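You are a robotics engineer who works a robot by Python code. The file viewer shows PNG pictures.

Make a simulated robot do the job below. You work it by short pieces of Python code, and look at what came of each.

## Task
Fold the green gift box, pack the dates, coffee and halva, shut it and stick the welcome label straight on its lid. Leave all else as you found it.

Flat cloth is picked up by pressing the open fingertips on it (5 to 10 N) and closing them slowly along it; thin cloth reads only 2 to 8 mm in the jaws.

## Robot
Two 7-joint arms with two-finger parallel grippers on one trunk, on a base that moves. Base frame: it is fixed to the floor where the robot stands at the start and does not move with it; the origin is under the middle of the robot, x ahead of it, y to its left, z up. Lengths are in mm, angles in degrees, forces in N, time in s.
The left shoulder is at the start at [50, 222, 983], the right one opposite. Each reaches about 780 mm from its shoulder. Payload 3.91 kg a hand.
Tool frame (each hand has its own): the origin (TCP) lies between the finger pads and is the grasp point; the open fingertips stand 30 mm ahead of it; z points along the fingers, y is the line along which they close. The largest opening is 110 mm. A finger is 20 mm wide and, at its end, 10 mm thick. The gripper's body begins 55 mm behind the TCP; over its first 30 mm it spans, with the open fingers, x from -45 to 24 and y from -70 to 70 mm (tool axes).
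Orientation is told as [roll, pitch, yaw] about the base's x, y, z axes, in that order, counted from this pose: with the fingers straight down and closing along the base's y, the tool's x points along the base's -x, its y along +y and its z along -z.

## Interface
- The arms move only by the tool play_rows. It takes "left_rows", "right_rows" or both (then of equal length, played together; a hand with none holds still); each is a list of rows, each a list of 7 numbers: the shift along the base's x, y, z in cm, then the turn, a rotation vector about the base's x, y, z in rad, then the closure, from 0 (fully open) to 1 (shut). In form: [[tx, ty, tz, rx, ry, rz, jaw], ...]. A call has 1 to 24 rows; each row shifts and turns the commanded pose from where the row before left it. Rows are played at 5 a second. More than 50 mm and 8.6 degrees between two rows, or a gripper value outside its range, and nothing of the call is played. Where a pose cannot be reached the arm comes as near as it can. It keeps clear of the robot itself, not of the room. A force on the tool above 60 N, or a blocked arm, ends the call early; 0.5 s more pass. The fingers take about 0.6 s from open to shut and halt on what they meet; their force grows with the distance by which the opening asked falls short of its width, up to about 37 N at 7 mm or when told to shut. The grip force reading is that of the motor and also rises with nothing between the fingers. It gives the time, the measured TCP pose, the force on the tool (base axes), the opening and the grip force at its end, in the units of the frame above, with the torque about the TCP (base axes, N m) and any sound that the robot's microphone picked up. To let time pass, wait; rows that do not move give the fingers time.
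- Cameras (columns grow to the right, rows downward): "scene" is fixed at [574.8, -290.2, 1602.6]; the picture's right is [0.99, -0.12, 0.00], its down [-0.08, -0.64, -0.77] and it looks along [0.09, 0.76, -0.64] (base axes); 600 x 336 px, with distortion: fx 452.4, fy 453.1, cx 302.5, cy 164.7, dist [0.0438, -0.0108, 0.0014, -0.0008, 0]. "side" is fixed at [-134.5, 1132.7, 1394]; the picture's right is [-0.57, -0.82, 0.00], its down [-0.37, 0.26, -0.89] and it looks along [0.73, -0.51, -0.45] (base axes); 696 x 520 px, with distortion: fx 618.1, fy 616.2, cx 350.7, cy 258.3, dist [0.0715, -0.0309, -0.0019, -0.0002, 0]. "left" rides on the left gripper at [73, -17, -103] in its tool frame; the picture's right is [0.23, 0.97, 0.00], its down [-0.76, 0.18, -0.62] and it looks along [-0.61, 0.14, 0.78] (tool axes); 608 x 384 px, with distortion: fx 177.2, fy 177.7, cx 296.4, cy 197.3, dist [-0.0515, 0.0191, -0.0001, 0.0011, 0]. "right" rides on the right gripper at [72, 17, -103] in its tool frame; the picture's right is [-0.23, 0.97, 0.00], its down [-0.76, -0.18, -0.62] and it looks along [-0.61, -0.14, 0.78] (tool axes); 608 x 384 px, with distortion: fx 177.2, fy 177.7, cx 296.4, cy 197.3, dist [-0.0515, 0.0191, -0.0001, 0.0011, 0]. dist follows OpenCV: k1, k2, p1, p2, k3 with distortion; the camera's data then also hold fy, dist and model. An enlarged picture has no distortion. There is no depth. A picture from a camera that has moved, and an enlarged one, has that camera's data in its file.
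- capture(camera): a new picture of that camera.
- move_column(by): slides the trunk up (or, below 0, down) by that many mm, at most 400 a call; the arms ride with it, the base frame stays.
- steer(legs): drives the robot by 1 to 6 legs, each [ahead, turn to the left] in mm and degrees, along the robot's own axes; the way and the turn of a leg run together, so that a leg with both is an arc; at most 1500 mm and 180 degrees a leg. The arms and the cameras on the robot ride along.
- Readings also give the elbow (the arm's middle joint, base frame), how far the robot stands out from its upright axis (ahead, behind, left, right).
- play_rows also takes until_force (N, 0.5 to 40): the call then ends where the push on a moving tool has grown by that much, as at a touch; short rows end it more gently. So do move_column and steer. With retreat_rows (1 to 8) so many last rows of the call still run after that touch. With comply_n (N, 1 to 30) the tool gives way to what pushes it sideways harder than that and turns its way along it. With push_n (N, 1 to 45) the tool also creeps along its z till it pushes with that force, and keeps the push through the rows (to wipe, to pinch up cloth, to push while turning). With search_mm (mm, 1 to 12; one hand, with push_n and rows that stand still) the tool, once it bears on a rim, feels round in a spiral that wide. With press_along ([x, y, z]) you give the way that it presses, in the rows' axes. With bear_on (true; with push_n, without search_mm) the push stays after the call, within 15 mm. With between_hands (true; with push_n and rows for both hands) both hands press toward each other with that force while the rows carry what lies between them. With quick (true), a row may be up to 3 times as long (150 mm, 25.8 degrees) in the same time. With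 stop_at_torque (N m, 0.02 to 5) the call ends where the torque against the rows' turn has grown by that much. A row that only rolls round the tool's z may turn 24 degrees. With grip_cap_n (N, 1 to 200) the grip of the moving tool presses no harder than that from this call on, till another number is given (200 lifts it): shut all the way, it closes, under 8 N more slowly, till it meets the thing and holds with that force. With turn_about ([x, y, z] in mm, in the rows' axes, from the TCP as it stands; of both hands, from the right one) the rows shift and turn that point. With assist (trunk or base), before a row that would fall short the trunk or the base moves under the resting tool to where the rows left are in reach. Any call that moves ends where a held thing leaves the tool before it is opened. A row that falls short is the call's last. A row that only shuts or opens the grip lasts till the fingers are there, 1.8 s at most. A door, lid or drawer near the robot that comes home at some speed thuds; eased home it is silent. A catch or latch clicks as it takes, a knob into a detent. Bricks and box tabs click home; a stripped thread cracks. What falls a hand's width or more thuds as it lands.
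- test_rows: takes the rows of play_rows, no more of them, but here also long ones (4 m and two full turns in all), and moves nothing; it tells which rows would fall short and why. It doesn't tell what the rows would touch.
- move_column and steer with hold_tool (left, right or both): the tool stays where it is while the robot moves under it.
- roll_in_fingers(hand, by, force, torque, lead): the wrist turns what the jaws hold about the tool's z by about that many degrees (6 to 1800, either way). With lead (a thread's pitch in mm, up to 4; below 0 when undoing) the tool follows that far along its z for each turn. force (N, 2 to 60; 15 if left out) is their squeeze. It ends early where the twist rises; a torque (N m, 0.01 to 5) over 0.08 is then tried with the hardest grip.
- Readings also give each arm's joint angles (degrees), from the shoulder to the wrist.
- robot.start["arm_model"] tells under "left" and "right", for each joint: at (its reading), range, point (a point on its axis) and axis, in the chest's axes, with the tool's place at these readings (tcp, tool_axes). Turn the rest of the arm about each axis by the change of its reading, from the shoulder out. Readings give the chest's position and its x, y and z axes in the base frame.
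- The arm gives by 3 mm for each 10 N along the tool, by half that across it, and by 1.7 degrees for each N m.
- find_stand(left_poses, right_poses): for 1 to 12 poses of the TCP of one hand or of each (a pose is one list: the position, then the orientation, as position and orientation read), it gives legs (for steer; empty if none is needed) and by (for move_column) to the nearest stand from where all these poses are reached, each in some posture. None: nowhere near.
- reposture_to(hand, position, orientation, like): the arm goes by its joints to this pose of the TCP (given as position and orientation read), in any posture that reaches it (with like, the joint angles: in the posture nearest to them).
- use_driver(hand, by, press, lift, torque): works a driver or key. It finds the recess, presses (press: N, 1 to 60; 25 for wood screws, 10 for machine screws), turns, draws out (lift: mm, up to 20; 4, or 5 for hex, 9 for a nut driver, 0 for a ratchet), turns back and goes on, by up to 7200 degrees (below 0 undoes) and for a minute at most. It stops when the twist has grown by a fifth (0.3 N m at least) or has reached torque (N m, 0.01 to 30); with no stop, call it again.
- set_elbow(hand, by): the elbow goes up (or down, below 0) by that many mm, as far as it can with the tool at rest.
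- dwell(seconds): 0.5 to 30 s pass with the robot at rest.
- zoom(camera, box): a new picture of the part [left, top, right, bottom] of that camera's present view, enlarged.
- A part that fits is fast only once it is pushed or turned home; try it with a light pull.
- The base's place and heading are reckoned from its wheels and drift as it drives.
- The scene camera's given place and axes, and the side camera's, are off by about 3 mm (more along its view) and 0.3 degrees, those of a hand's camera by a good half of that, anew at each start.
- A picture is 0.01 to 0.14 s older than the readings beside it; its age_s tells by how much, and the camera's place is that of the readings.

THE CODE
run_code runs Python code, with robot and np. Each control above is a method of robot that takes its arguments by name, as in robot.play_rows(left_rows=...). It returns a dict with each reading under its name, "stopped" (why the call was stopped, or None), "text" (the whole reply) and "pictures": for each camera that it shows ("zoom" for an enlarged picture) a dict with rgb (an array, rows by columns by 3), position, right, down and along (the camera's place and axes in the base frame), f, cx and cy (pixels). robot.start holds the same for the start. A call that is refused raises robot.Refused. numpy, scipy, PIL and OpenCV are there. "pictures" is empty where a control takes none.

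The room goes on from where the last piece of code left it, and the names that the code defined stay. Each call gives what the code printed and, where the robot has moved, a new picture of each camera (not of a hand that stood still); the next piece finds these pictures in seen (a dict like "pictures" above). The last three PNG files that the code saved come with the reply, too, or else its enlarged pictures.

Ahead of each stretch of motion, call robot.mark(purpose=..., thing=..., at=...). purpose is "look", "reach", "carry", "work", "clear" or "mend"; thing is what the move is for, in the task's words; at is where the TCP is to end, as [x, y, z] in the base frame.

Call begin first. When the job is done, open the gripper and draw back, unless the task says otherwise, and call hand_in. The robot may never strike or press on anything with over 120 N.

Request:
begin()

```text
The code runs in /workdir/runs/start0.
t: 0.0
left_position: [389.0, 425.7, 1093.9]
left_orientation: [0.0, 0.0, 0.1]
left_contact_force: [0.0, 0.1, 0.2]
left_ft_torque: [0.02, 0.0, 0.02]
left_width: 109.9
left_grip_force: 0.1
left_joint angles: [-15.3, 131.6, 31.1, 72.0, 126.8, -109.7, 5.9]
left_elbow: [119.8, 436.5, 1176.0]
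right_position: [402.4, 19.7, 1074.4]
right_orientation: [0.1, 0.0, 0.0]
right_contact_force: [0.3, -0.8, -0.3]
right_ft_torque: [0.0, -0.01, 0.0]
right_width: 109.7
right_grip_force: 0.1
right_joint angles: [126.6, 4.3, -86.8, 66.3, 122.5, -108.7, 68.6]
right_elbow: [288.5, -226.5, 1163.0]
trunk travel left (down, up): [-225.0, 257.0]
robot x, y, heading: [0.8, 1.4, -0.2]
stands out: [448.0, 293.0, 508.0, 293.0]
chest position: [1.6, 0.5, 981.9]
chest axes: [[1.0, 0.0, 0.0], [0.0, 1.0, 0.0], [0.0, 0.0, 1.0]]
at 0 s; pictures: scene, right, left, side
```

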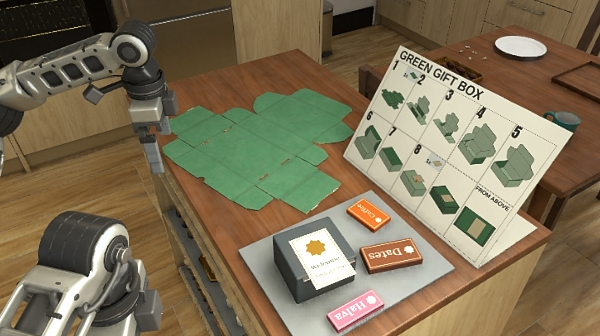

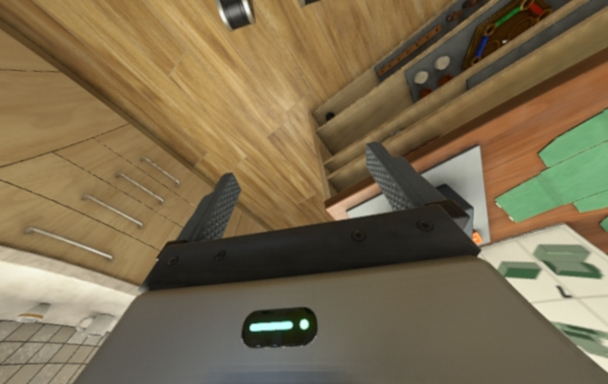

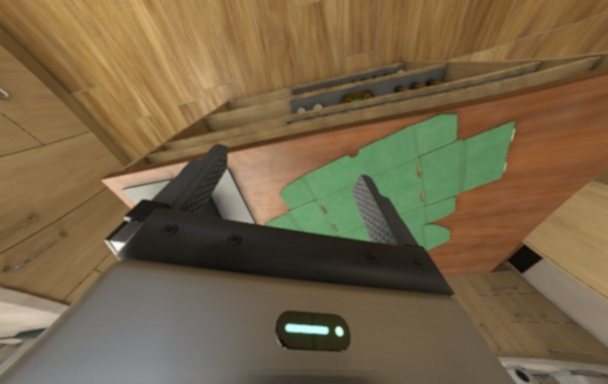

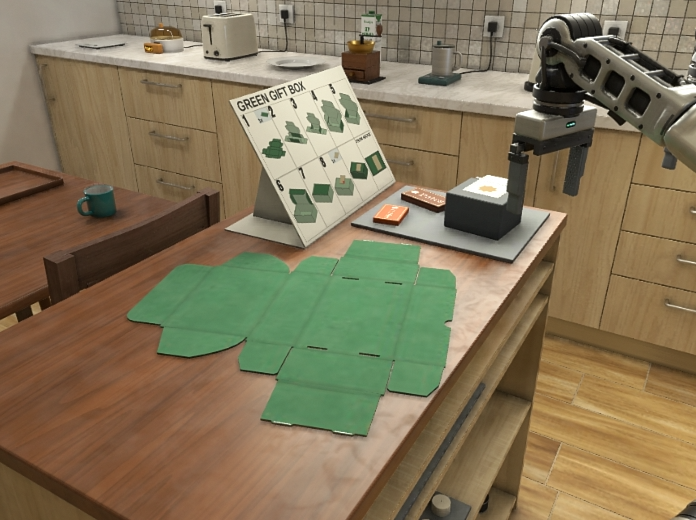

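```python
from PIL import Image
import json
def sv(p,name): Image.fromarray(p['rgb'].astype(np.uint8)).save(name)
print(robot.start.keys())
for k,v in robot.start['pictures'].items():
    print(k,{a:(b if a!='rgb' else b.shape) for a,b in v.items()})
print(robot.start['arm_model'])
r=robot.zoom(camera='scene',box=[340,35,580,275]); sv(r['pictures']['zoom'],'a.png')
print({a:(b if a!='rgb' else b.shape) for a,b in r['pictures']['zoom'].items()})
r=robot.zoom(camera='scene',box=[150,70,370,230]); sv(r['pictures']['zoom'],'b.png')
r=robot.zoom(camera='side',box=[110,220,480,450]); sv(r['pictures']['zoom'],'c.png')
```

```text
dict_keys(['stopped', 'text', 't', 'left_position', 'left_orientation', 'left_contact_force', 'left_ft_torque', 'left_width', 'left_grip_force', 'left_joint angles', 'left_elbow', 'right_position', 'right_orientation', 'right_contact_force', 'right_ft_torque', 'right_width', 'right_grip_force', 'right_joint angles', 'right_elbow', 'trunk travel left (down, up)', 'robot x, y, heading', 'stands out', 'chest position', 'chest axes', 'pictures', 'arm_model'])
scene {'position': array([ 574.8, -290.2, 1602.6]), 'right': array([ 0.993 , -0.1179,  0.    ]), 'down': array([-0.0755, -0.6361, -0.7679]), 'along': array([ 0.0905,  0.7626, -0.6405]), 'f': 452.4, 'cx': 302.5, 'cy': 164.7, 'fy': 453.1, 'dist': array([ 0.0438, -0.0108,  0.0014, -0.0008,  0.    ]), 'model': 'radial', 'age_s': 0.025, 'rgb': (336, 600, 3)}
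right {'position': array([ 330. ,   35. , 1177.1]), 'right': array([0.2272, 0.9739, 0.0012]), 'down': array([ 0.7612, -0.1784,  0.6235]), 'along': array([ 0.6074, -0.1407, -0.7818]), 'f': 177.2, 'cx': 296.4, 'cy': 197.3, 'fy': 177.7, 'dist': array([-0.0515,  0.0191, -0.0001,  0.0011,  0.    ]), 'model': 'radial', 'age_s': 0.023, 'rgb': (384, 608, 3)}
left {'position': array([ 315.4,  409.1, 1197.3]), 'right': array([-2.288e-01,  9.735e-01,  3.000e-04]), 'down': array([0.7614, 0.1787, 0.6232]), 'along': array([ 0.6066,  0.1428, -0.7821]), 'f': 177.2, 'cx': 296.4, 'cy': 197.3, 'fy': 177.7, 'dist': array([-0.0515,  0.0191, -0.0001,  0.0011,  0.    ]), 'model': 'radial', 'age_s': 0.017, 'rgb': (384, 608, 3)}
side {'position': array([-134.5, 1132.7, 1394. ]), 'right': array([-0.5733, -0.8193,  0.    ]), 'down': array([-0.3679,  0.2574, -0.8935]), 'along': array([ 0.7321, -0.5123, -0.449 ]), 'f': 618.1, 'cx': 350.7, 'cy': 258.3, 'fy': 616.2, 'dist': array([ 0.0715, -0.0309, -0.0019, -0.0002,  0.    ]), 'model': 'radial', 'age_s': 0.035, 'rgb': (520, 696, 3)}
{'left': {'at': [-15.33, 131.65, 31.13, 72.01, 126.82, -109.68, 5.91], 'range': [[-66.0, 170.0], [-23.0, 147.0], [-147.0, 147.0], [2.0, 144.0], [-164.0, 164.0], [-115.0, 115.0], [-172.0, 172.0]], 'point': [[50.0, 157.8, 0.0], [50.0, 222.2, 0.0], [65.7, 289.0, 57.2], [120.8, 437.7, 193.7], [204.8, 445.2, 236.0], [388.2, 426.4, 302.0], [388.2, 426.5, 247.0]], 'axis': [[0.0, -1.0, 0.0], [0.9644, 0.0, -0.2644], [-0.1757, -0.7472, -0.6409], [0.3294, 0.5689, -0.7535], [-0.9366, 0.096, -0.337], [-0.1018, -0.9948, -0.0003], [-0.0003, -0.0003, 1.0]], 'slides': [False, False, False, False, False, False, False], 'tcp': [388.2, 426.5, 112.0], 'tool_axes': [[-1.0, -0.0012, -0.0003], [-0.0012, 1.0, 0.0003], [0.0003, 0.0003, -1.0]]}, 'right':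 {'at': [126.63, 4.31, -86.81, 66.33, 122.52, -108.69, 68.56], 'range': [[-66.0, 170.0], [-23.0, 147.0], [-147.0, 147.0], [2.0, 144.0], [-164.0, 164.0], [-115.0, 115.0], [-172.0, 172.0]], 'point': [[50.0, -157.8, 0.0], [50.0, -222.2, 0.0], [121.4, -229.0, 53.1], [288.7, -224.7, 178.8], [335.0, -152.8, 218.6], [402.8, 19.8, 281.4], [402.8, 19.8, 226.4]], 'axis': [[0.0, -1.0, 0.0], [0.5966, 0.0, -0.8025], [0.8003, -0.0752, 0.5949], [-0.599, -0.0555, 0.7988], [0.3461, 0.8816, 0.3208], [0.9309, -0.3653, -0.0003], [-0.0001, 0.0004, -1.0]], 'slides': [False, False, False, False, False, False, False], 'tcp': [402.8, 19.9, 91.4], 'tool_axes': [[-1.0, -0.0002, 0.0001], [-0.0002, 1.0, 0.0004], [-0.0001, 0.0004, -1.0]]}}
{'position': array([ 574.8, -290.2, 1602.6]), 'right': array([ 0.993 , -0.1179,  0.    ]), 'down': array([-0.0755, -0.6361, -0.7679]), 'along': array([ 0.0905,  0.7626, -0.6405]), 'f': 628.5, 'cx': 169.8, 'cy': 179.3, 'age_s': 0.025, 'rgb': (332, 600, 3)}
at 0 s; pictures: a.png, b.png, c.png
```

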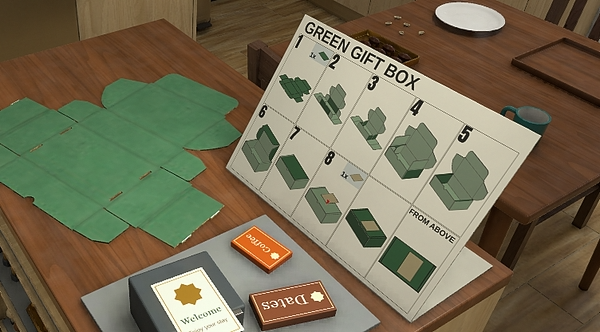

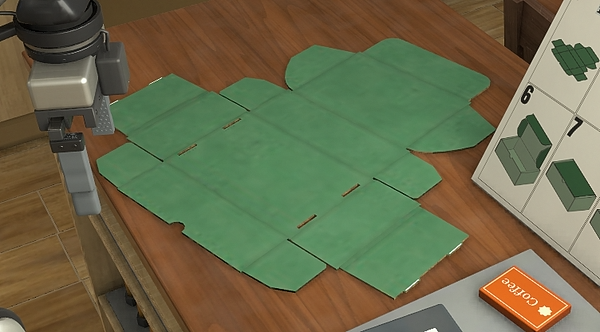

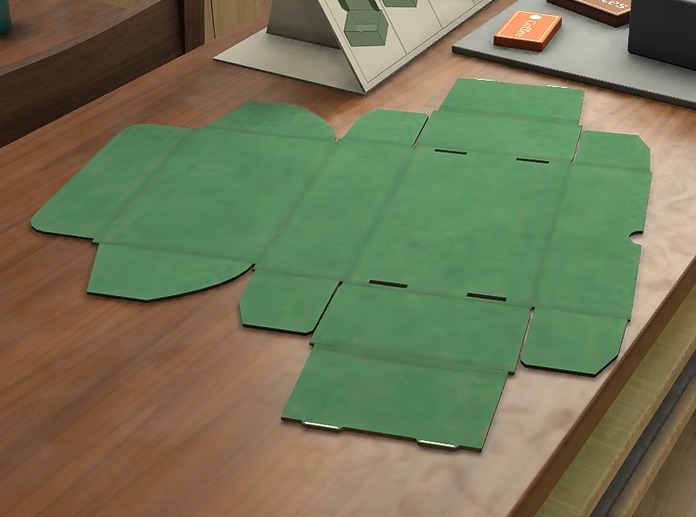

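```python
def zz(cam,box,name,s=1.6):
    r=robot.zoom(camera=cam,box=box); p=r['pictures']['zoom']
    im=Image.fromarray(p['rgb'].astype(np.uint8)); im=im.resize((int(im.width*s),int(im.height*s)),Image.LANCZOS); im.save(name); return p
zz('scene',[370,55,480,150],'a.png',2)
zz('scene',[440,95,560,195],'b.png',2)
zz('scene',[345,115,445,215],'c.png',2)
```

```text
at 0 s; pictures: a.png, b.png, c.png
```

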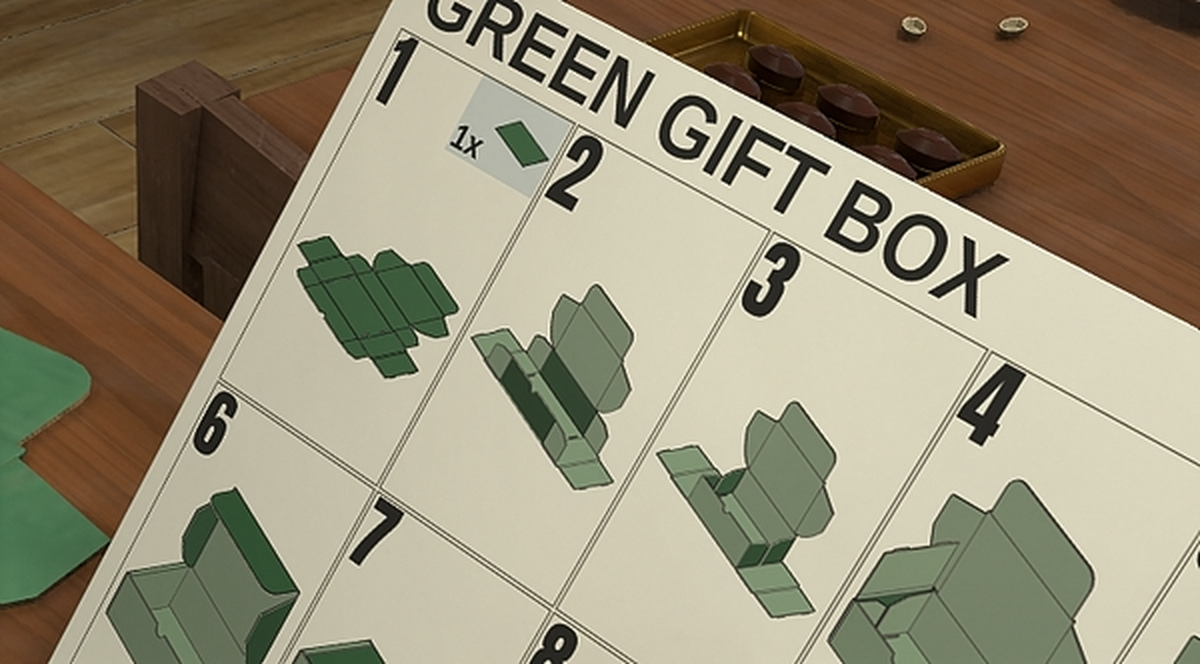

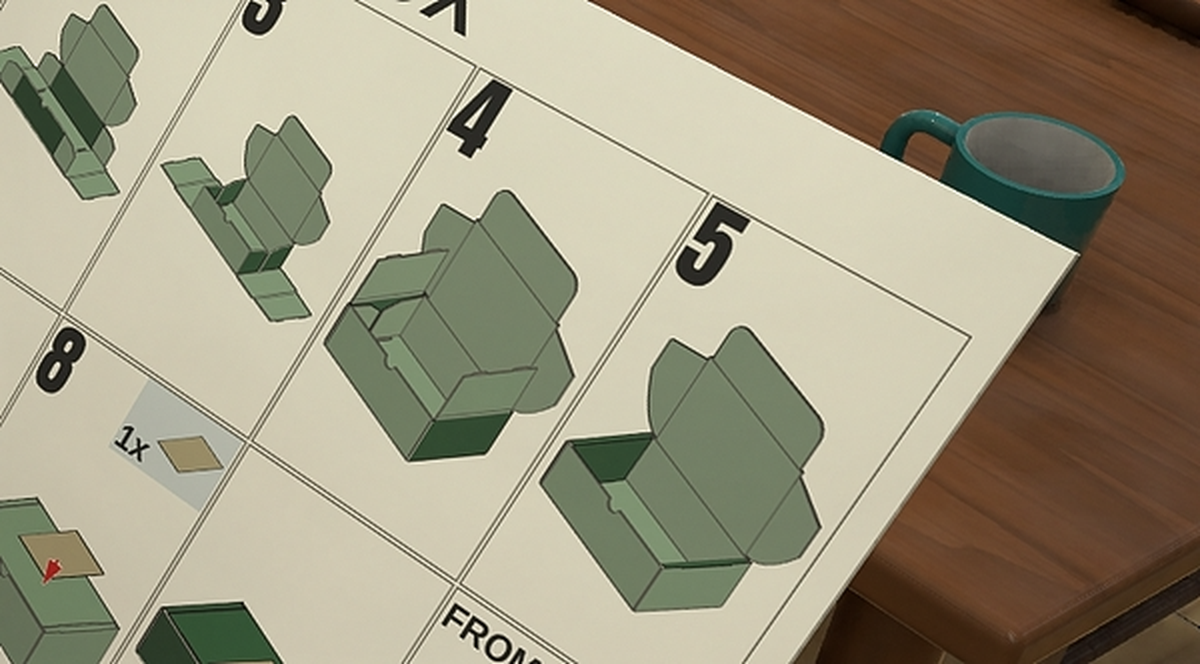

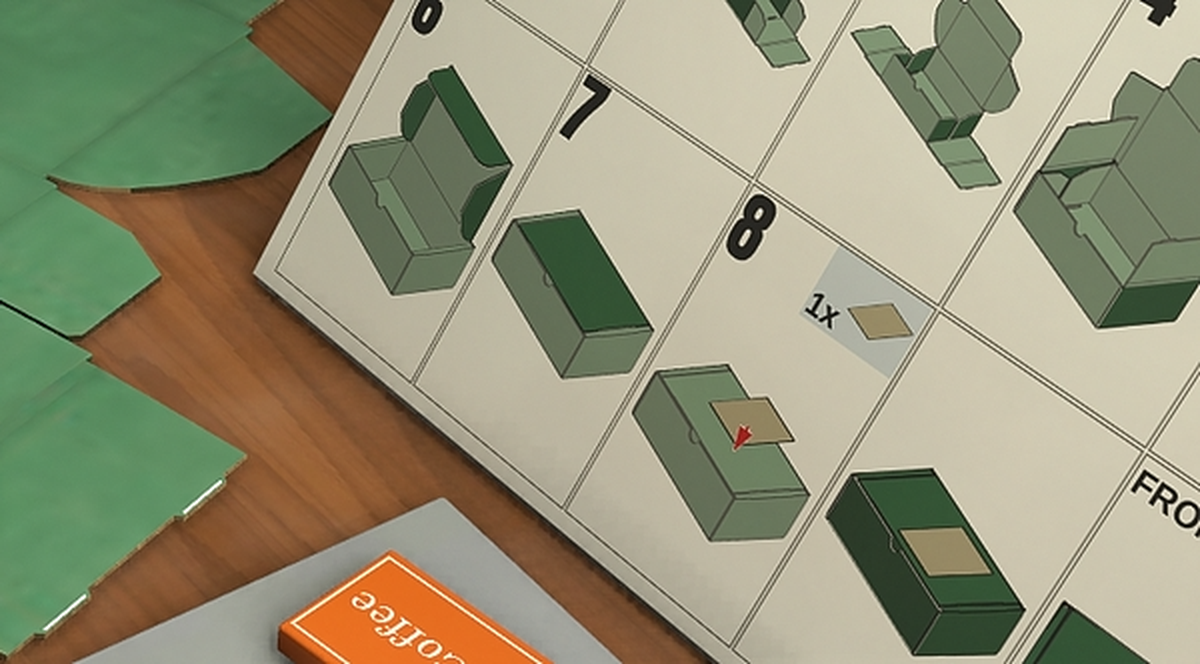

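```python
zz('scene',[410,165,530,260],'a.png',2)
zz('scene',[235,190,455,336],'b.png',2)
zz('side',[350,160,570,270],'c.png',2)
```

```text
at 0 s; pictures: a.png, b.png, c.png
```

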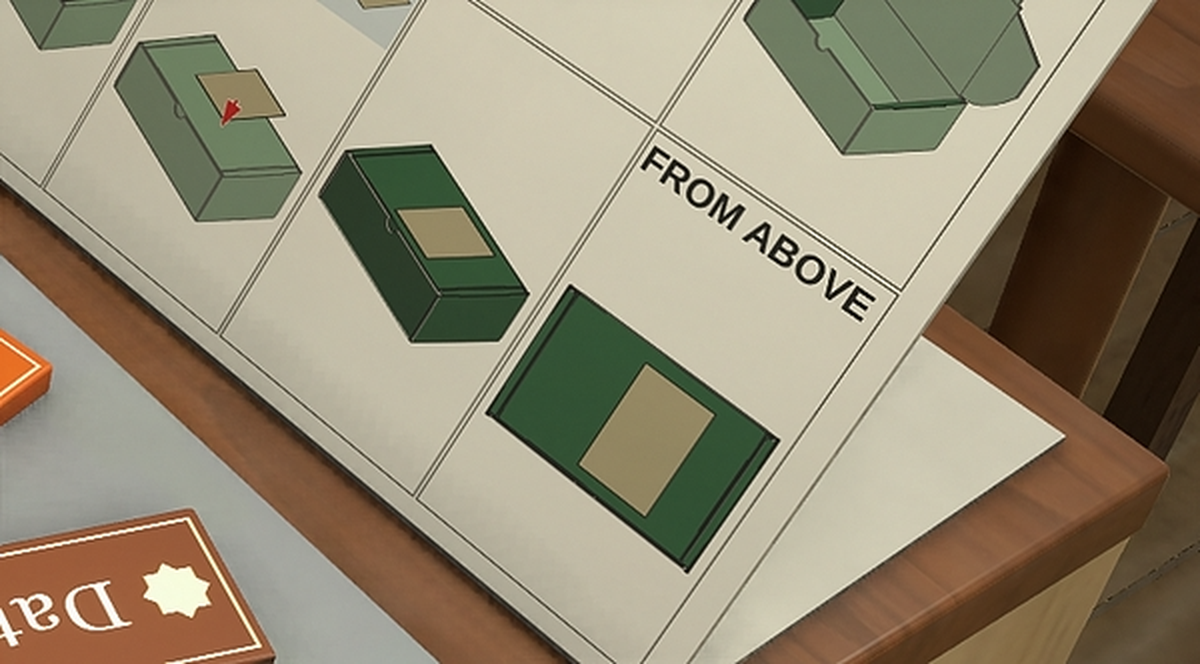

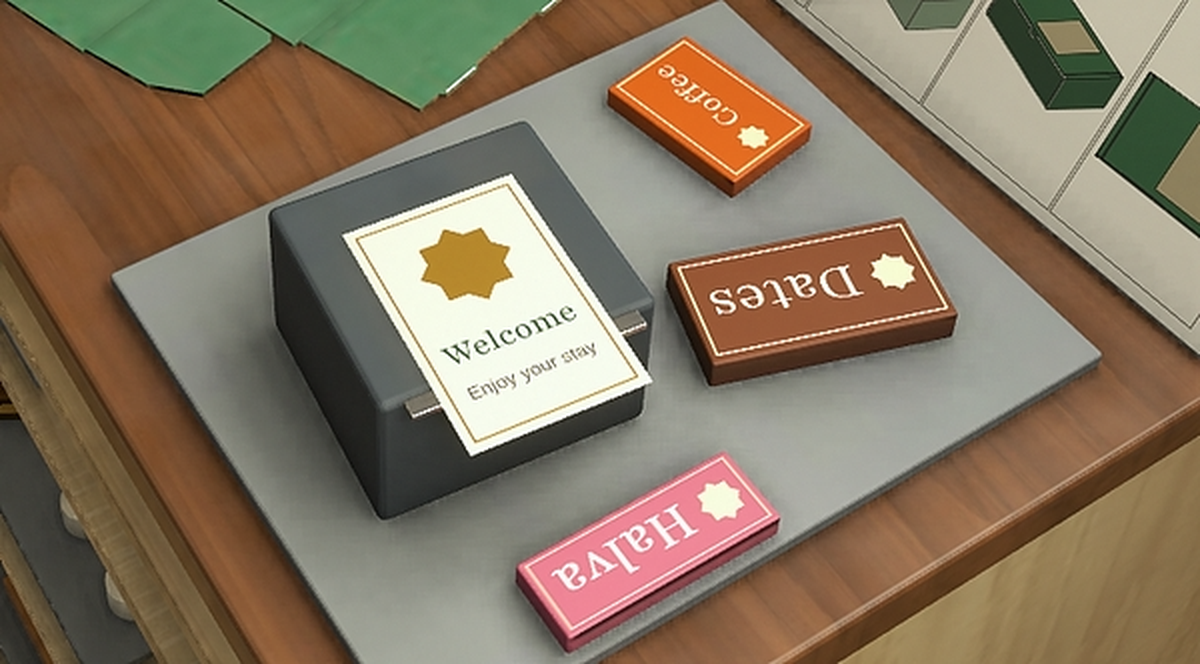

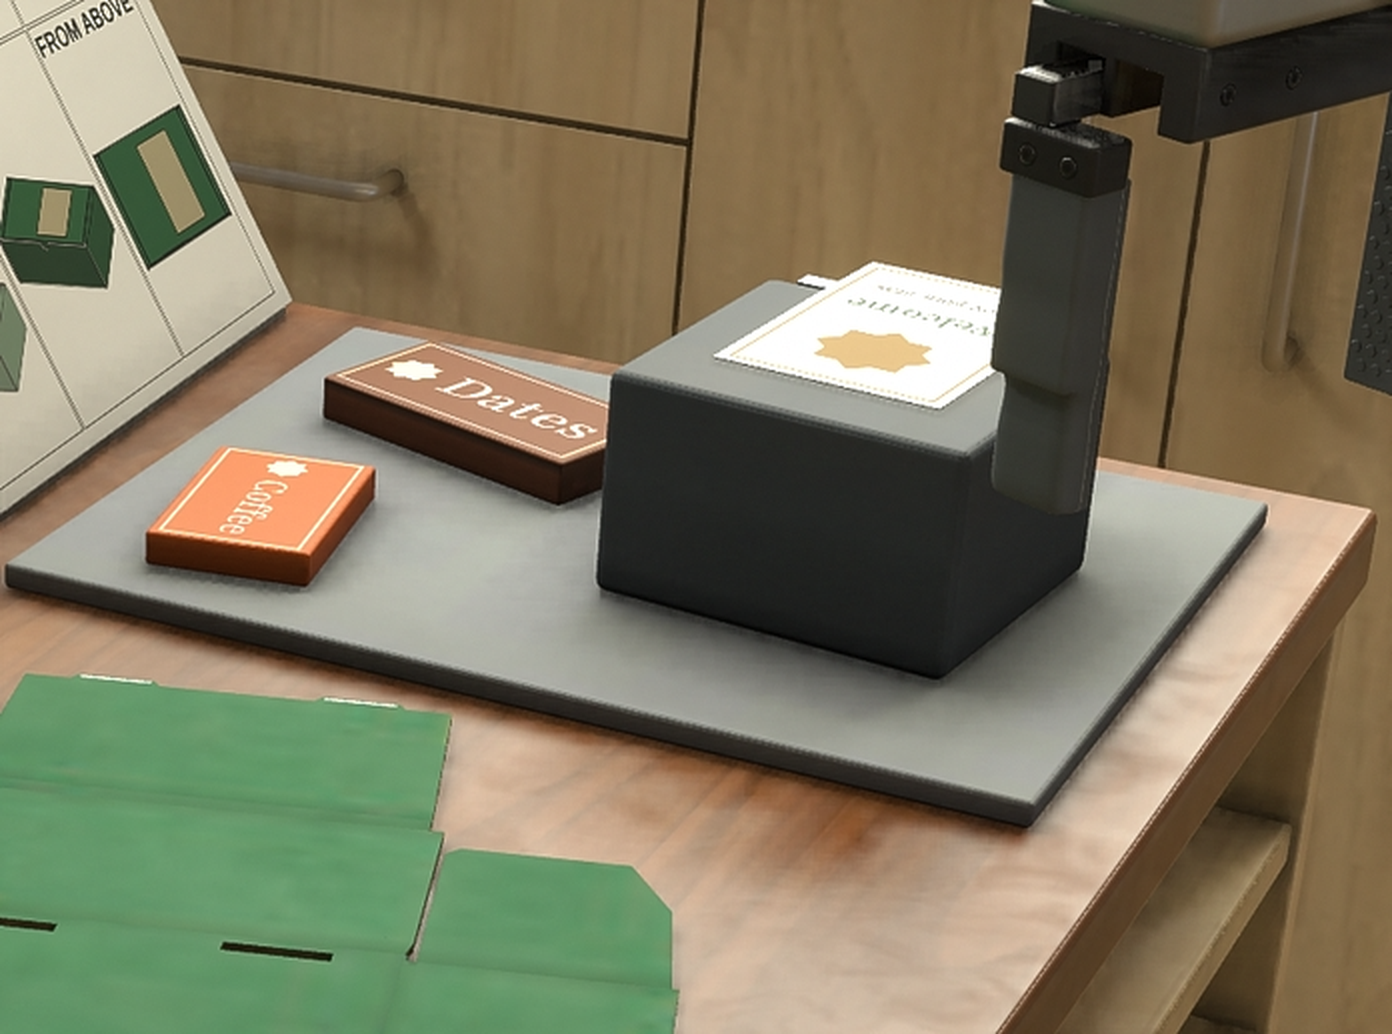

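```python
import cv2
from scipy.spatial.transform import Rotation as Rot
np.set_printoptions(precision=1,suppress=True,linewidth=160)
def ray(p,uv):
    uv=np.array(uv,float)
    K=np.array([[p['f'],0,p['cx']],[0,p.get('fy',p['f']),p['cy']],[0,0,1]])
    d=p.get('dist',np.zeros(5))
    n=cv2.undistortPoints(uv.reshape(1,1,2),K,np.array(d,float)).ravel()
    v=p['right']*n[0]+p['down']*n[1]+p['along']
    return np.array(p['position'],float),v/np.linalg.norm(v)
def proj(p,X):
    X=np.atleast_2d(np.array(X,float))-p['position']
    c=np.stack([X@p['right'],X@p['down'],X@p['along']],1)
    x=c[:,0]/c[:,2];y=c[:,1]/c[:,2]
    d=p.get('dist',np.zeros(5)); r2=x*x+y*y
    k=1+d[0]*r2+d[1]*r2**2+d[4]*r2**3
    xd=x*k+2*d[2]*x*y+d[3]*(r2+2*x*x); yd=y*k+d[2]*(r2+2*y*y)+2*d[3]*x*y
    o=np.stack([xd*p['f']+p['cx'],yd*p.get('fy',p['f'])+p['cy']],1)
    o[c[:,2]<=0]=-1e4
    return o
def onz(p,uv,z):
    o,v=ray(p,uv); return o+v*(z-o[2])/v[2]
def tri(*obs):
    A=np.zeros((3,3));b=np.zeros(3);rs=[ray(p,uv) for p,uv in obs]
    for o,v in rs:
        M=np.eye(3)-np.outer(v,v);A+=M;b+=M@o
    X=np.linalg.solve(A,b)
    return X,[round(float(np.linalg.norm(np.cross(X-o,v))),1) for o,v in rs]
def Z(cam,box): return robot.zoom(camera=cam,box=box)['pictures']['zoom']
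zs=Z('scene',[150,70,370,230]); zd=Z('side',[110,220,480,450])
pairs={'slotA':((188,149),(487,297)),'slotB':((232,123),(388,283)),'slotC':((307,221),(532,160)),'slotD':((350,190),(450,152)),
'R front corner':((394,297),(584,90)),'R back':((470,234),(459,79)),'L back':((172,74),(281,418)),'notch':((180,225),(634,238))}
for k,(a,b) in pairs.items(): print(k,tri((zs,a),(zd,b)))
```

```text
slotA (array([436.9, 698.1, 879. ]), [2.6, 2.6])
slotB (array([492.6, 749.5, 879.6]), [3.3, 3.3])
slotC (array([581. , 540.5, 879.7]), [3.1, 3.1])
slotD (array([635.8, 592.3, 879.2]), [3.4, 3.4])
R front corner (array([666. , 406.1, 880. ]), [2.6, 2.6])
R back (array([763.5, 494. , 879.5]), [1.0, 1.0])
L back (array([406.6, 884.7, 877.5]), [3.8, 3.8])
notch (array([434.4, 551.9, 878.3]), [3.0, 3.0])
at 0 s; pictures: 011_zoom.png, 012_zoom.png
```

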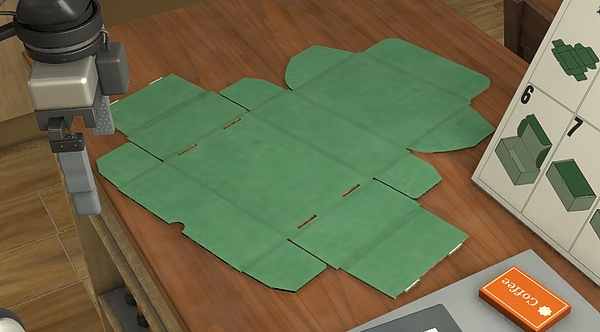

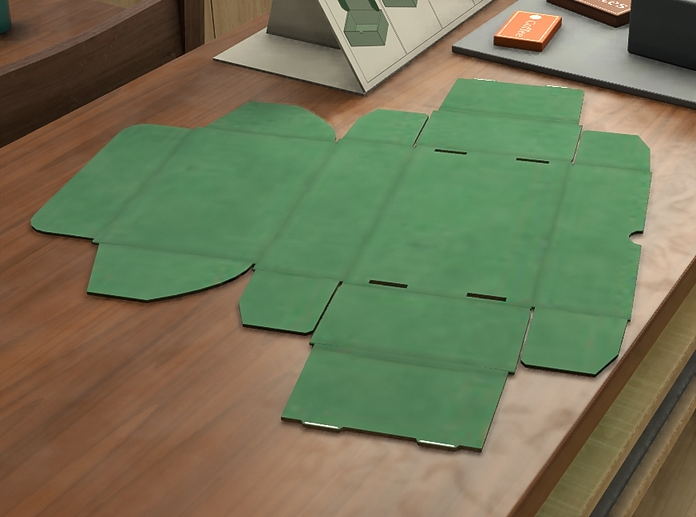

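```python
from PIL import ImageDraw
C0=np.array([536.5,645.1,0]); TH=np.radians(42.6)
def frame(c,th):
    return np.array(c,float),np.array([np.cos(th),np.sin(th),0]),np.array([-np.sin(th),np.cos(th),0])
def rect(ps,z,ur,vr,s=2.0,fr=None,grid=50):
    c,eu,ev=fr or frame(C0,TH)
    us=np.arange(ur[1],ur[0],-1/s); vs=np.arange(vr[1],vr[0],-1/s)
    V,U=np.meshgrid(vs,us)
    X=c+U.reshape(-1,1)*eu+V.reshape(-1,1)*ev; X[:,2]=z
    out=np.zeros(U.shape+(3,),np.uint8)
    for p in ps:
        uv=proj(p,X).astype(np.float32).reshape(U.shape+(2,))
        im=cv2.remap(p['rgb'].astype(np.uint8),uv[...,0],uv[...,1],cv2.INTER_CUBIC)
        h,w=p['rgb'].shape[:2]
        m=(uv[...,0]>1)&(uv[...,0]<w-2)&(uv[...,1]>1)&(uv[...,1]<h-2)
        out[m]=im[m]
    im=Image.fromarray(out); d=ImageDraw.Draw(im)
    if grid:
      for u in range(int(np.ceil(ur[0]/grid))*grid,int(ur[1])+1,grid):
        for v in range(int(np.ceil(vr[0]/grid))*grid,int(vr[1])+1,grid):
            x=(vr[1]-v)*s;y=(ur[1]-u)*s
            d.line([x-3,y,x+3,y],fill=(255,255,0));d.line([x,y-3,x,y+3],fill=(255,255,0))
      for u in range(int(np.ceil(ur[0]/grid))*grid,int(ur[1])+1,grid): d.text((2,(ur[1]-u)*s),str(u),fill=(255,255,0))
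      for v in range(int(np.ceil(vr[0]/grid))*grid,int(vr[1])+1,grid): d.text(((vr[1]-v)*s,2),str(v),fill=(255,255,0))
    return im
sc=robot.start['pictures']['scene']; sd=robot.start['pictures']['side']
zsc=[Z('scene',[x,y,x+110,y+62]) for x in (150,255) for y in (80,130,175)]
zsd=[Z('side',[x,y,x+135,y+100]) for x in (110,230,350) for y in (225,290,350)]
rect([sc]+zsc,880,(-200,400),(-320,320)).save('a.png')
rect([sd]+zsd,880,(-200,400),(-320,320)).save('b.png')
rect([sc],878,(-400,600),(-800,600),s=0.9,grid=100).save('c.png')
```

```text
at 0 s; pictures: a.png, b.png, c.png
```

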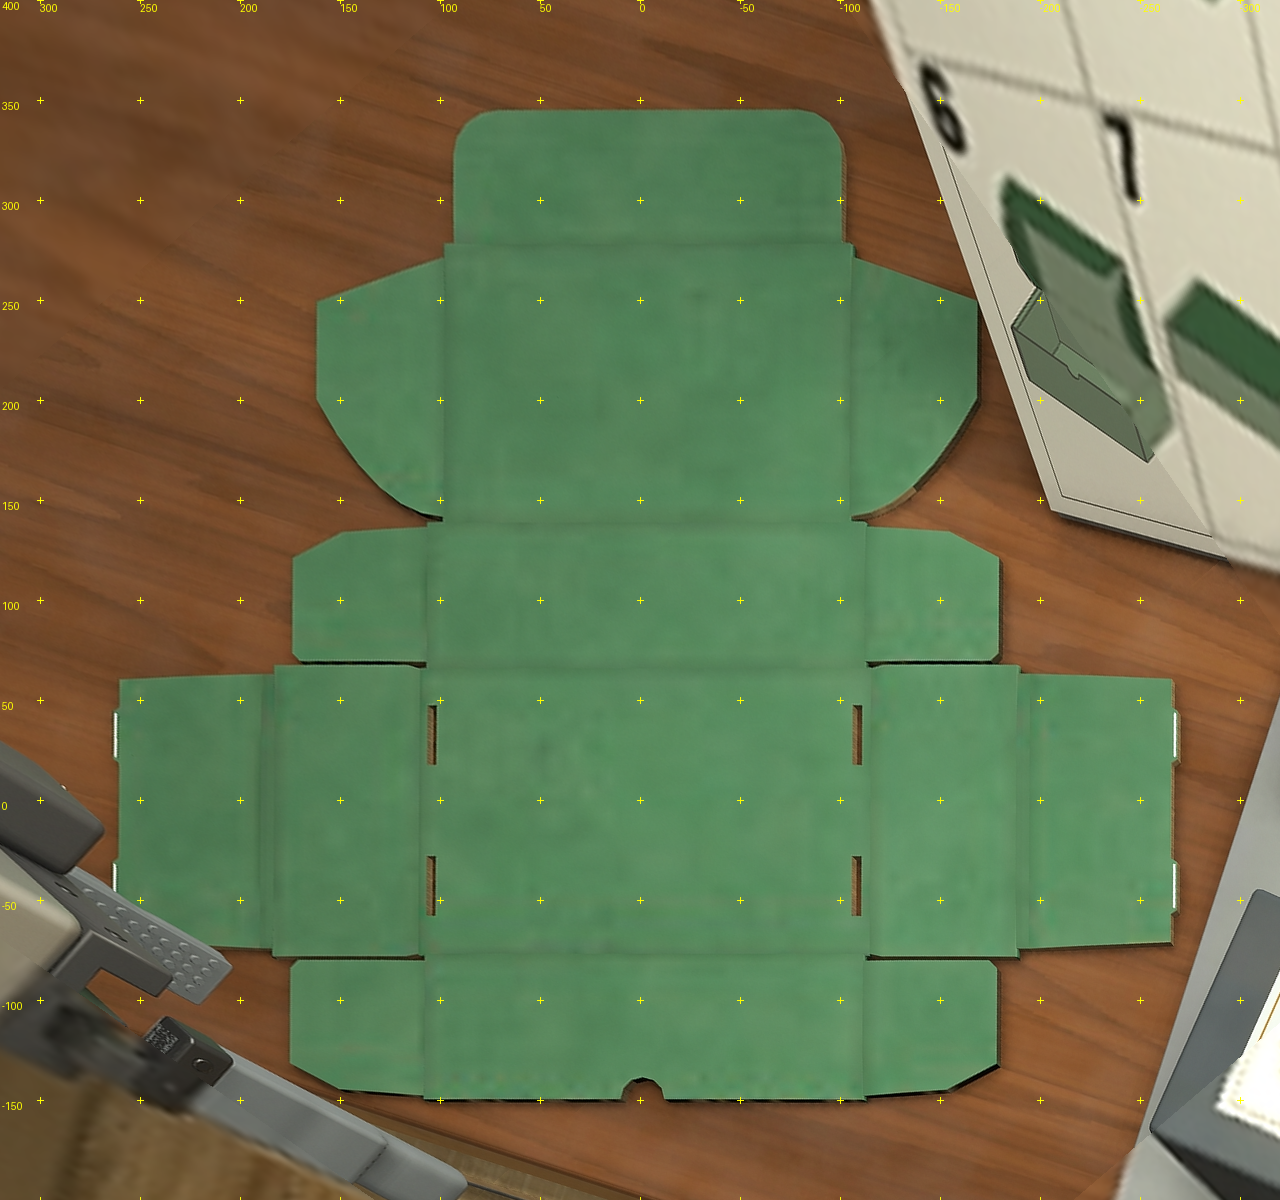

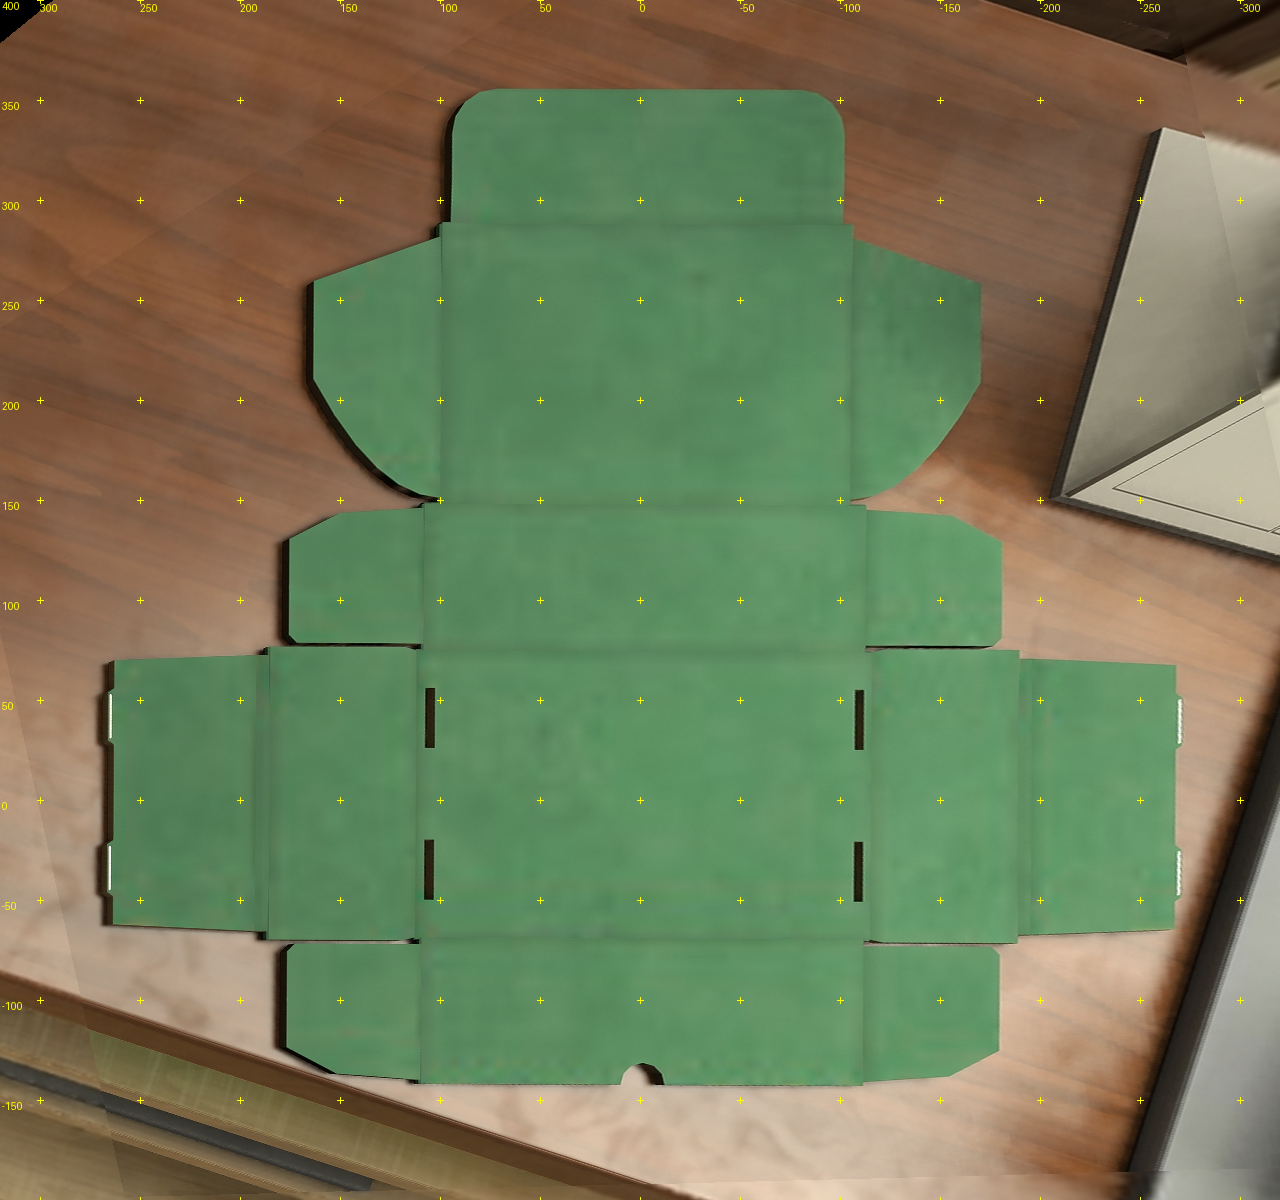

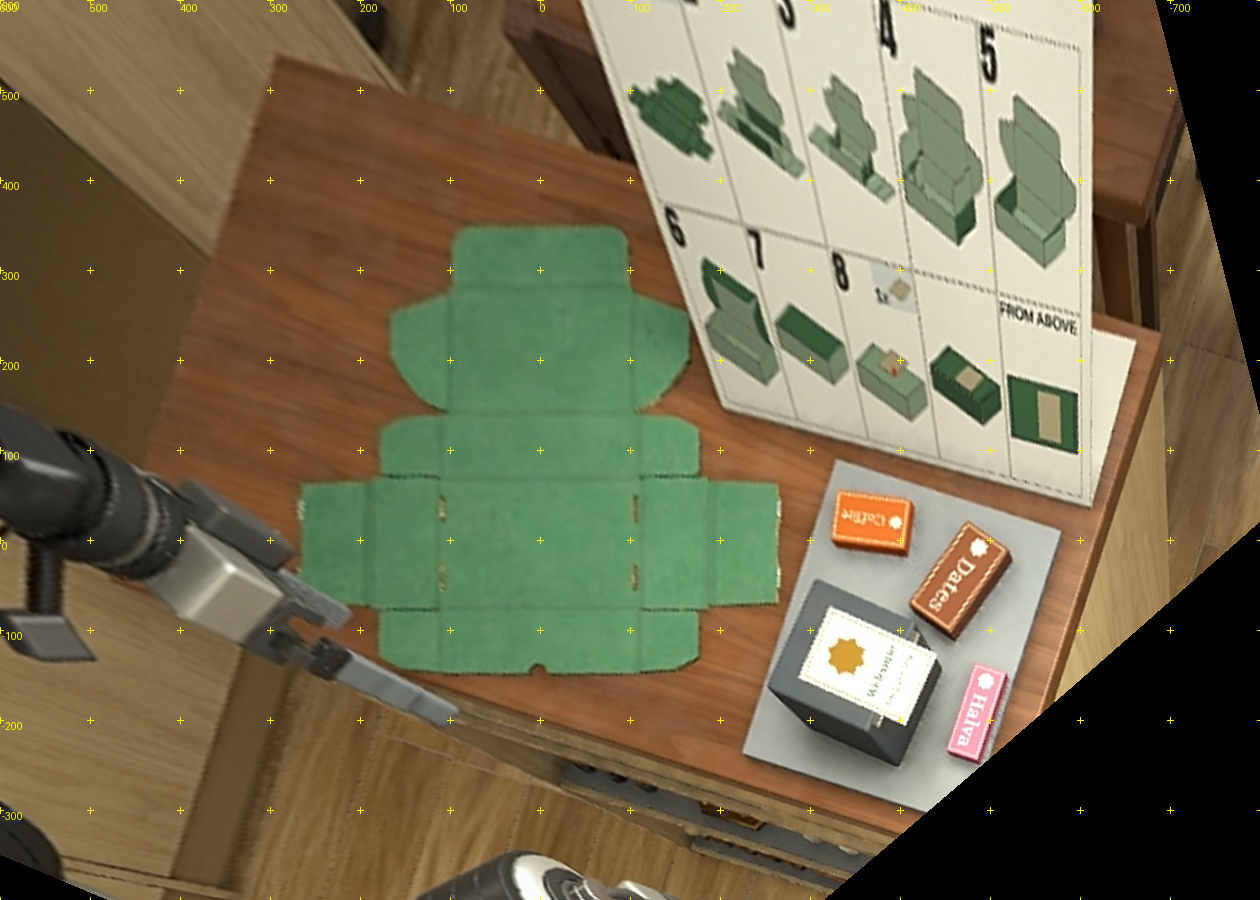

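```python
zz('side',[490,100,620,230],'a.png',1.5)
zz('side',[255,385,375,445],'b.png',1.6)
zz('scene',[90,40,200,190],'c.png',2)
```

```text
at 0 s; pictures: a.png, b.png, c.png
```

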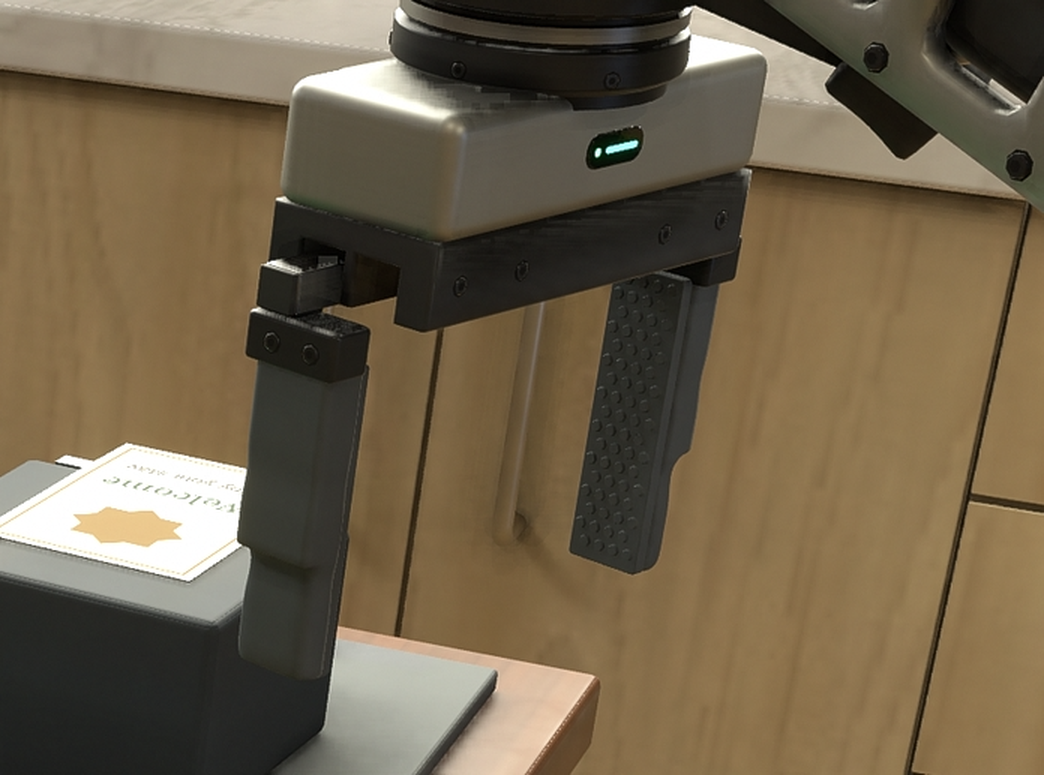

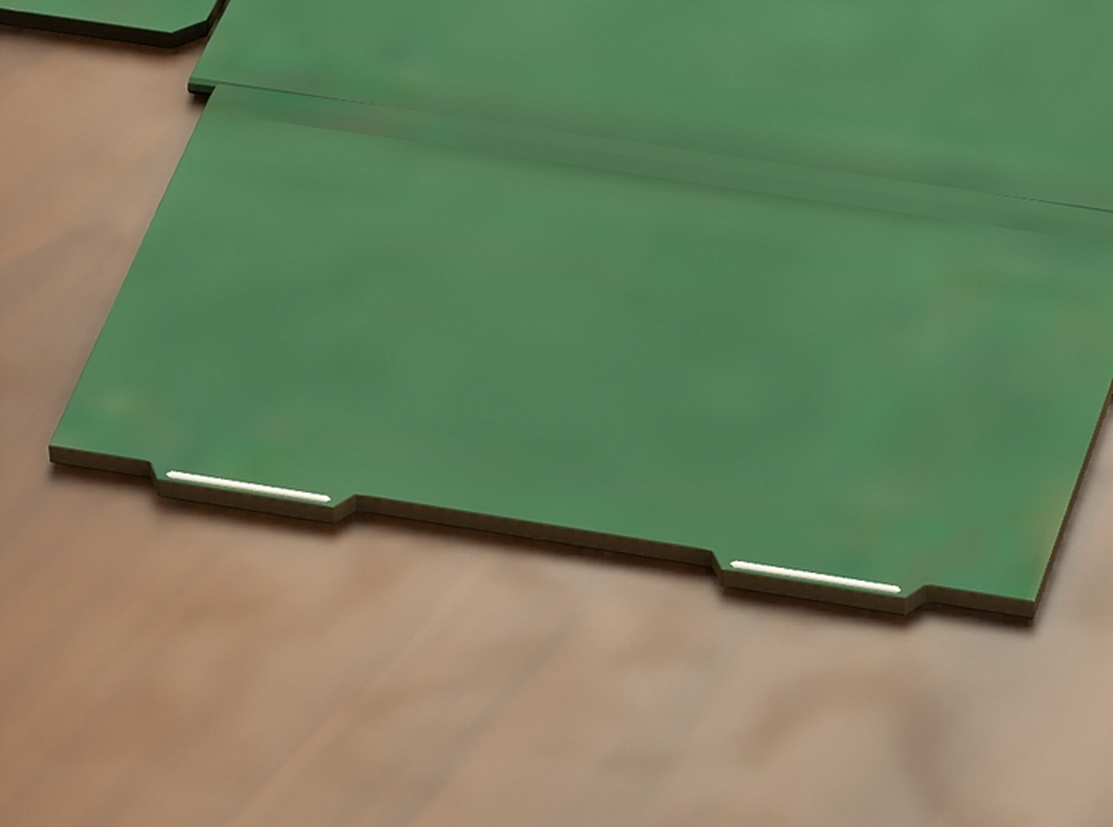

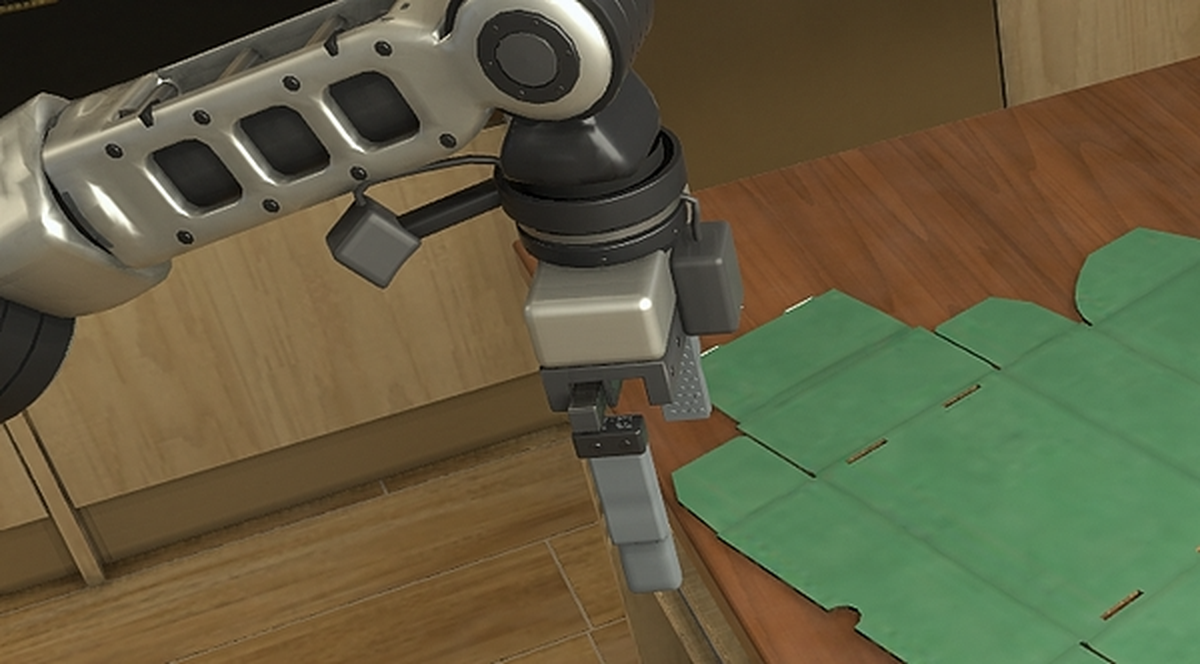

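```python
zs=Z('scene',[235,190,455,336]); zd=Z('side',[350,160,570,270])
c0,eu,ev=frame(C0,TH)
def B(X): X=np.array(X)-c0; return np.array([X@eu,X@ev,X[2]])
h=lambda a:(a[0]/2,a[1]/2)
pairs={'label TL':((342,235),(943,408)),'label TR':((512,174),(714,357)),'label BR':((652,381),(875,262)),
'disp TL':((270,208),(965,455)),'disp TR':((527,121),(612,374)),'disp BR':((654,296),(770,281)),
'coffee a':((608,88),(308,556)),'coffee b':((686,37),(146,531)),'coffee c':((812,126),(221,447)),'coffee d':((734,181),(375,465)),
'dates a':((668,264),(559,464)),'dates b':((903,217),(324,377)),'dates c':((957,312),(428,341)),
'mat a':((112,274),(1034,803)),'mat b':((722,1),(6,566)),'mat c':((1101,355),(355,328))}
for k,(a,b) in pairs.items():
    X,e=tri((zs,h(a)),(zd,h(b))); print(k,X,B(X),e)
for k,a in {'label BL':(472,455),'disp BL':(382,407)}.items(): print(k,onz(zs,h(a),953),B(onz(zs,h(a),953)))
for k,a in {'halva a':(516,568),'b':(724,452),'c':(780,516),'d':(570,639)}.items(): print(k,onz(zs,h(a),898),B(onz(zs,h(a),898)))
for a,b in [((400,44),(229,99)),((575,132),(343,65)),((343,156),(304,247))]:
    X,e=tri((sc,a),(sd,b)); print('card',X,B(X),e)
for a in [(567,213),(400,470)]: print('edge',onz(sd,a,877),B(onz(sd,a,877)))
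zc=Z('scene',[440,195,520,255])
im=zc['rgb'].astype(np.uint8); Image.fromarray(im).resize((1200,664),Image.LANCZOS).save('a.png')
```

```text
label TL [615.8 259.5 962.3] [-202.7 -337.5  962.3] [2.2, 2.2]
label TR [688.5 284.3 961.7] [-132.3 -368.5  961.7] [2.1, 2.1]
label BR [724.4 175.7 961.3] [-179.4 -472.7  961.3] [2.0, 2.0]
disp TL [588.4 278.9 960.4] [-209.7 -304.6  960.4] [2.5, 2.5]
disp TR [700.2 316.  959.1] [-102.2 -353.   959.1] [2.3, 2.3]
disp BR [733.5 215.6 960.3] [-145.7 -449.5  960.3] [1.6, 1.6]
coffee a [753.9 391.1 897.1] [ -11.9 -334.1  897.1] [2.4, 2.4]
coffee b [798.7 421.4 897.1] [  41.6 -342.1  897.1] [2.9, 2.9]
coffee c [843.9 356.1 896.8] [  30.6 -420.8  896.8] [2.6, 2.6]
coffee d [799.1 325.7 898.1] [ -22.9 -412.9  898.1] [2.5, 2.5]
dates a [758.7 279.7 901.1] [ -83.8 -419.4  901.1] [2.9, 2.9]
dates b [867.1 292.9 901.5] [   4.9 -483.   901.5] [2.3, 2.3]
dates c [874.  239.  901.4] [ -26.4 -527.4  901.4] [2.3, 2.3]
mat a [518.  314.9 885.3] [-237.1 -230.5  885.3] [2.3, 2.3]
mat b [826.3 457.5 884.3] [  86.4 -334.2  884.3] [2.5, 2.5]
mat c [934.5 222.2 884.8] [   6.7 -580.7  884.8] [2.3, 2.3]
label BL [652.1 155.5 953. ] [-246.3 -438.7  953. ]
disp BL [621.6 180.4 953. ] [-251.9 -399.7  953. ]
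halva a [668.1 141.3 898. ] [-244.1 -459.9  898. ]
b [758.7 182.7 898. ] [-149.4 -490.7  898. ]
c [773.4 151.6 898. ] [-159.7 -523.6  898. ]
d [683.2 110.  898. ] [-254.2 -493.2  898. ]
card [ 916.1  663.4 1145.5] [ 291.8 -243.5 1145.5] [2.2, 2.2]
card [1109.5  284.7 1145.6] [ 177.8 -653.1 1145.6] [0.9, 0.9]
card [785.9 594.6 881.5] [ 149.4 -206.   881.5] [3.3, 3.3]
edge [619.2  35.3 877. ] [-351.9 -504.8  877. ]
edge [250.2 797.2 877. ] [-107.8  305.8  877. ]
at 0 s; pictures: a.png
```

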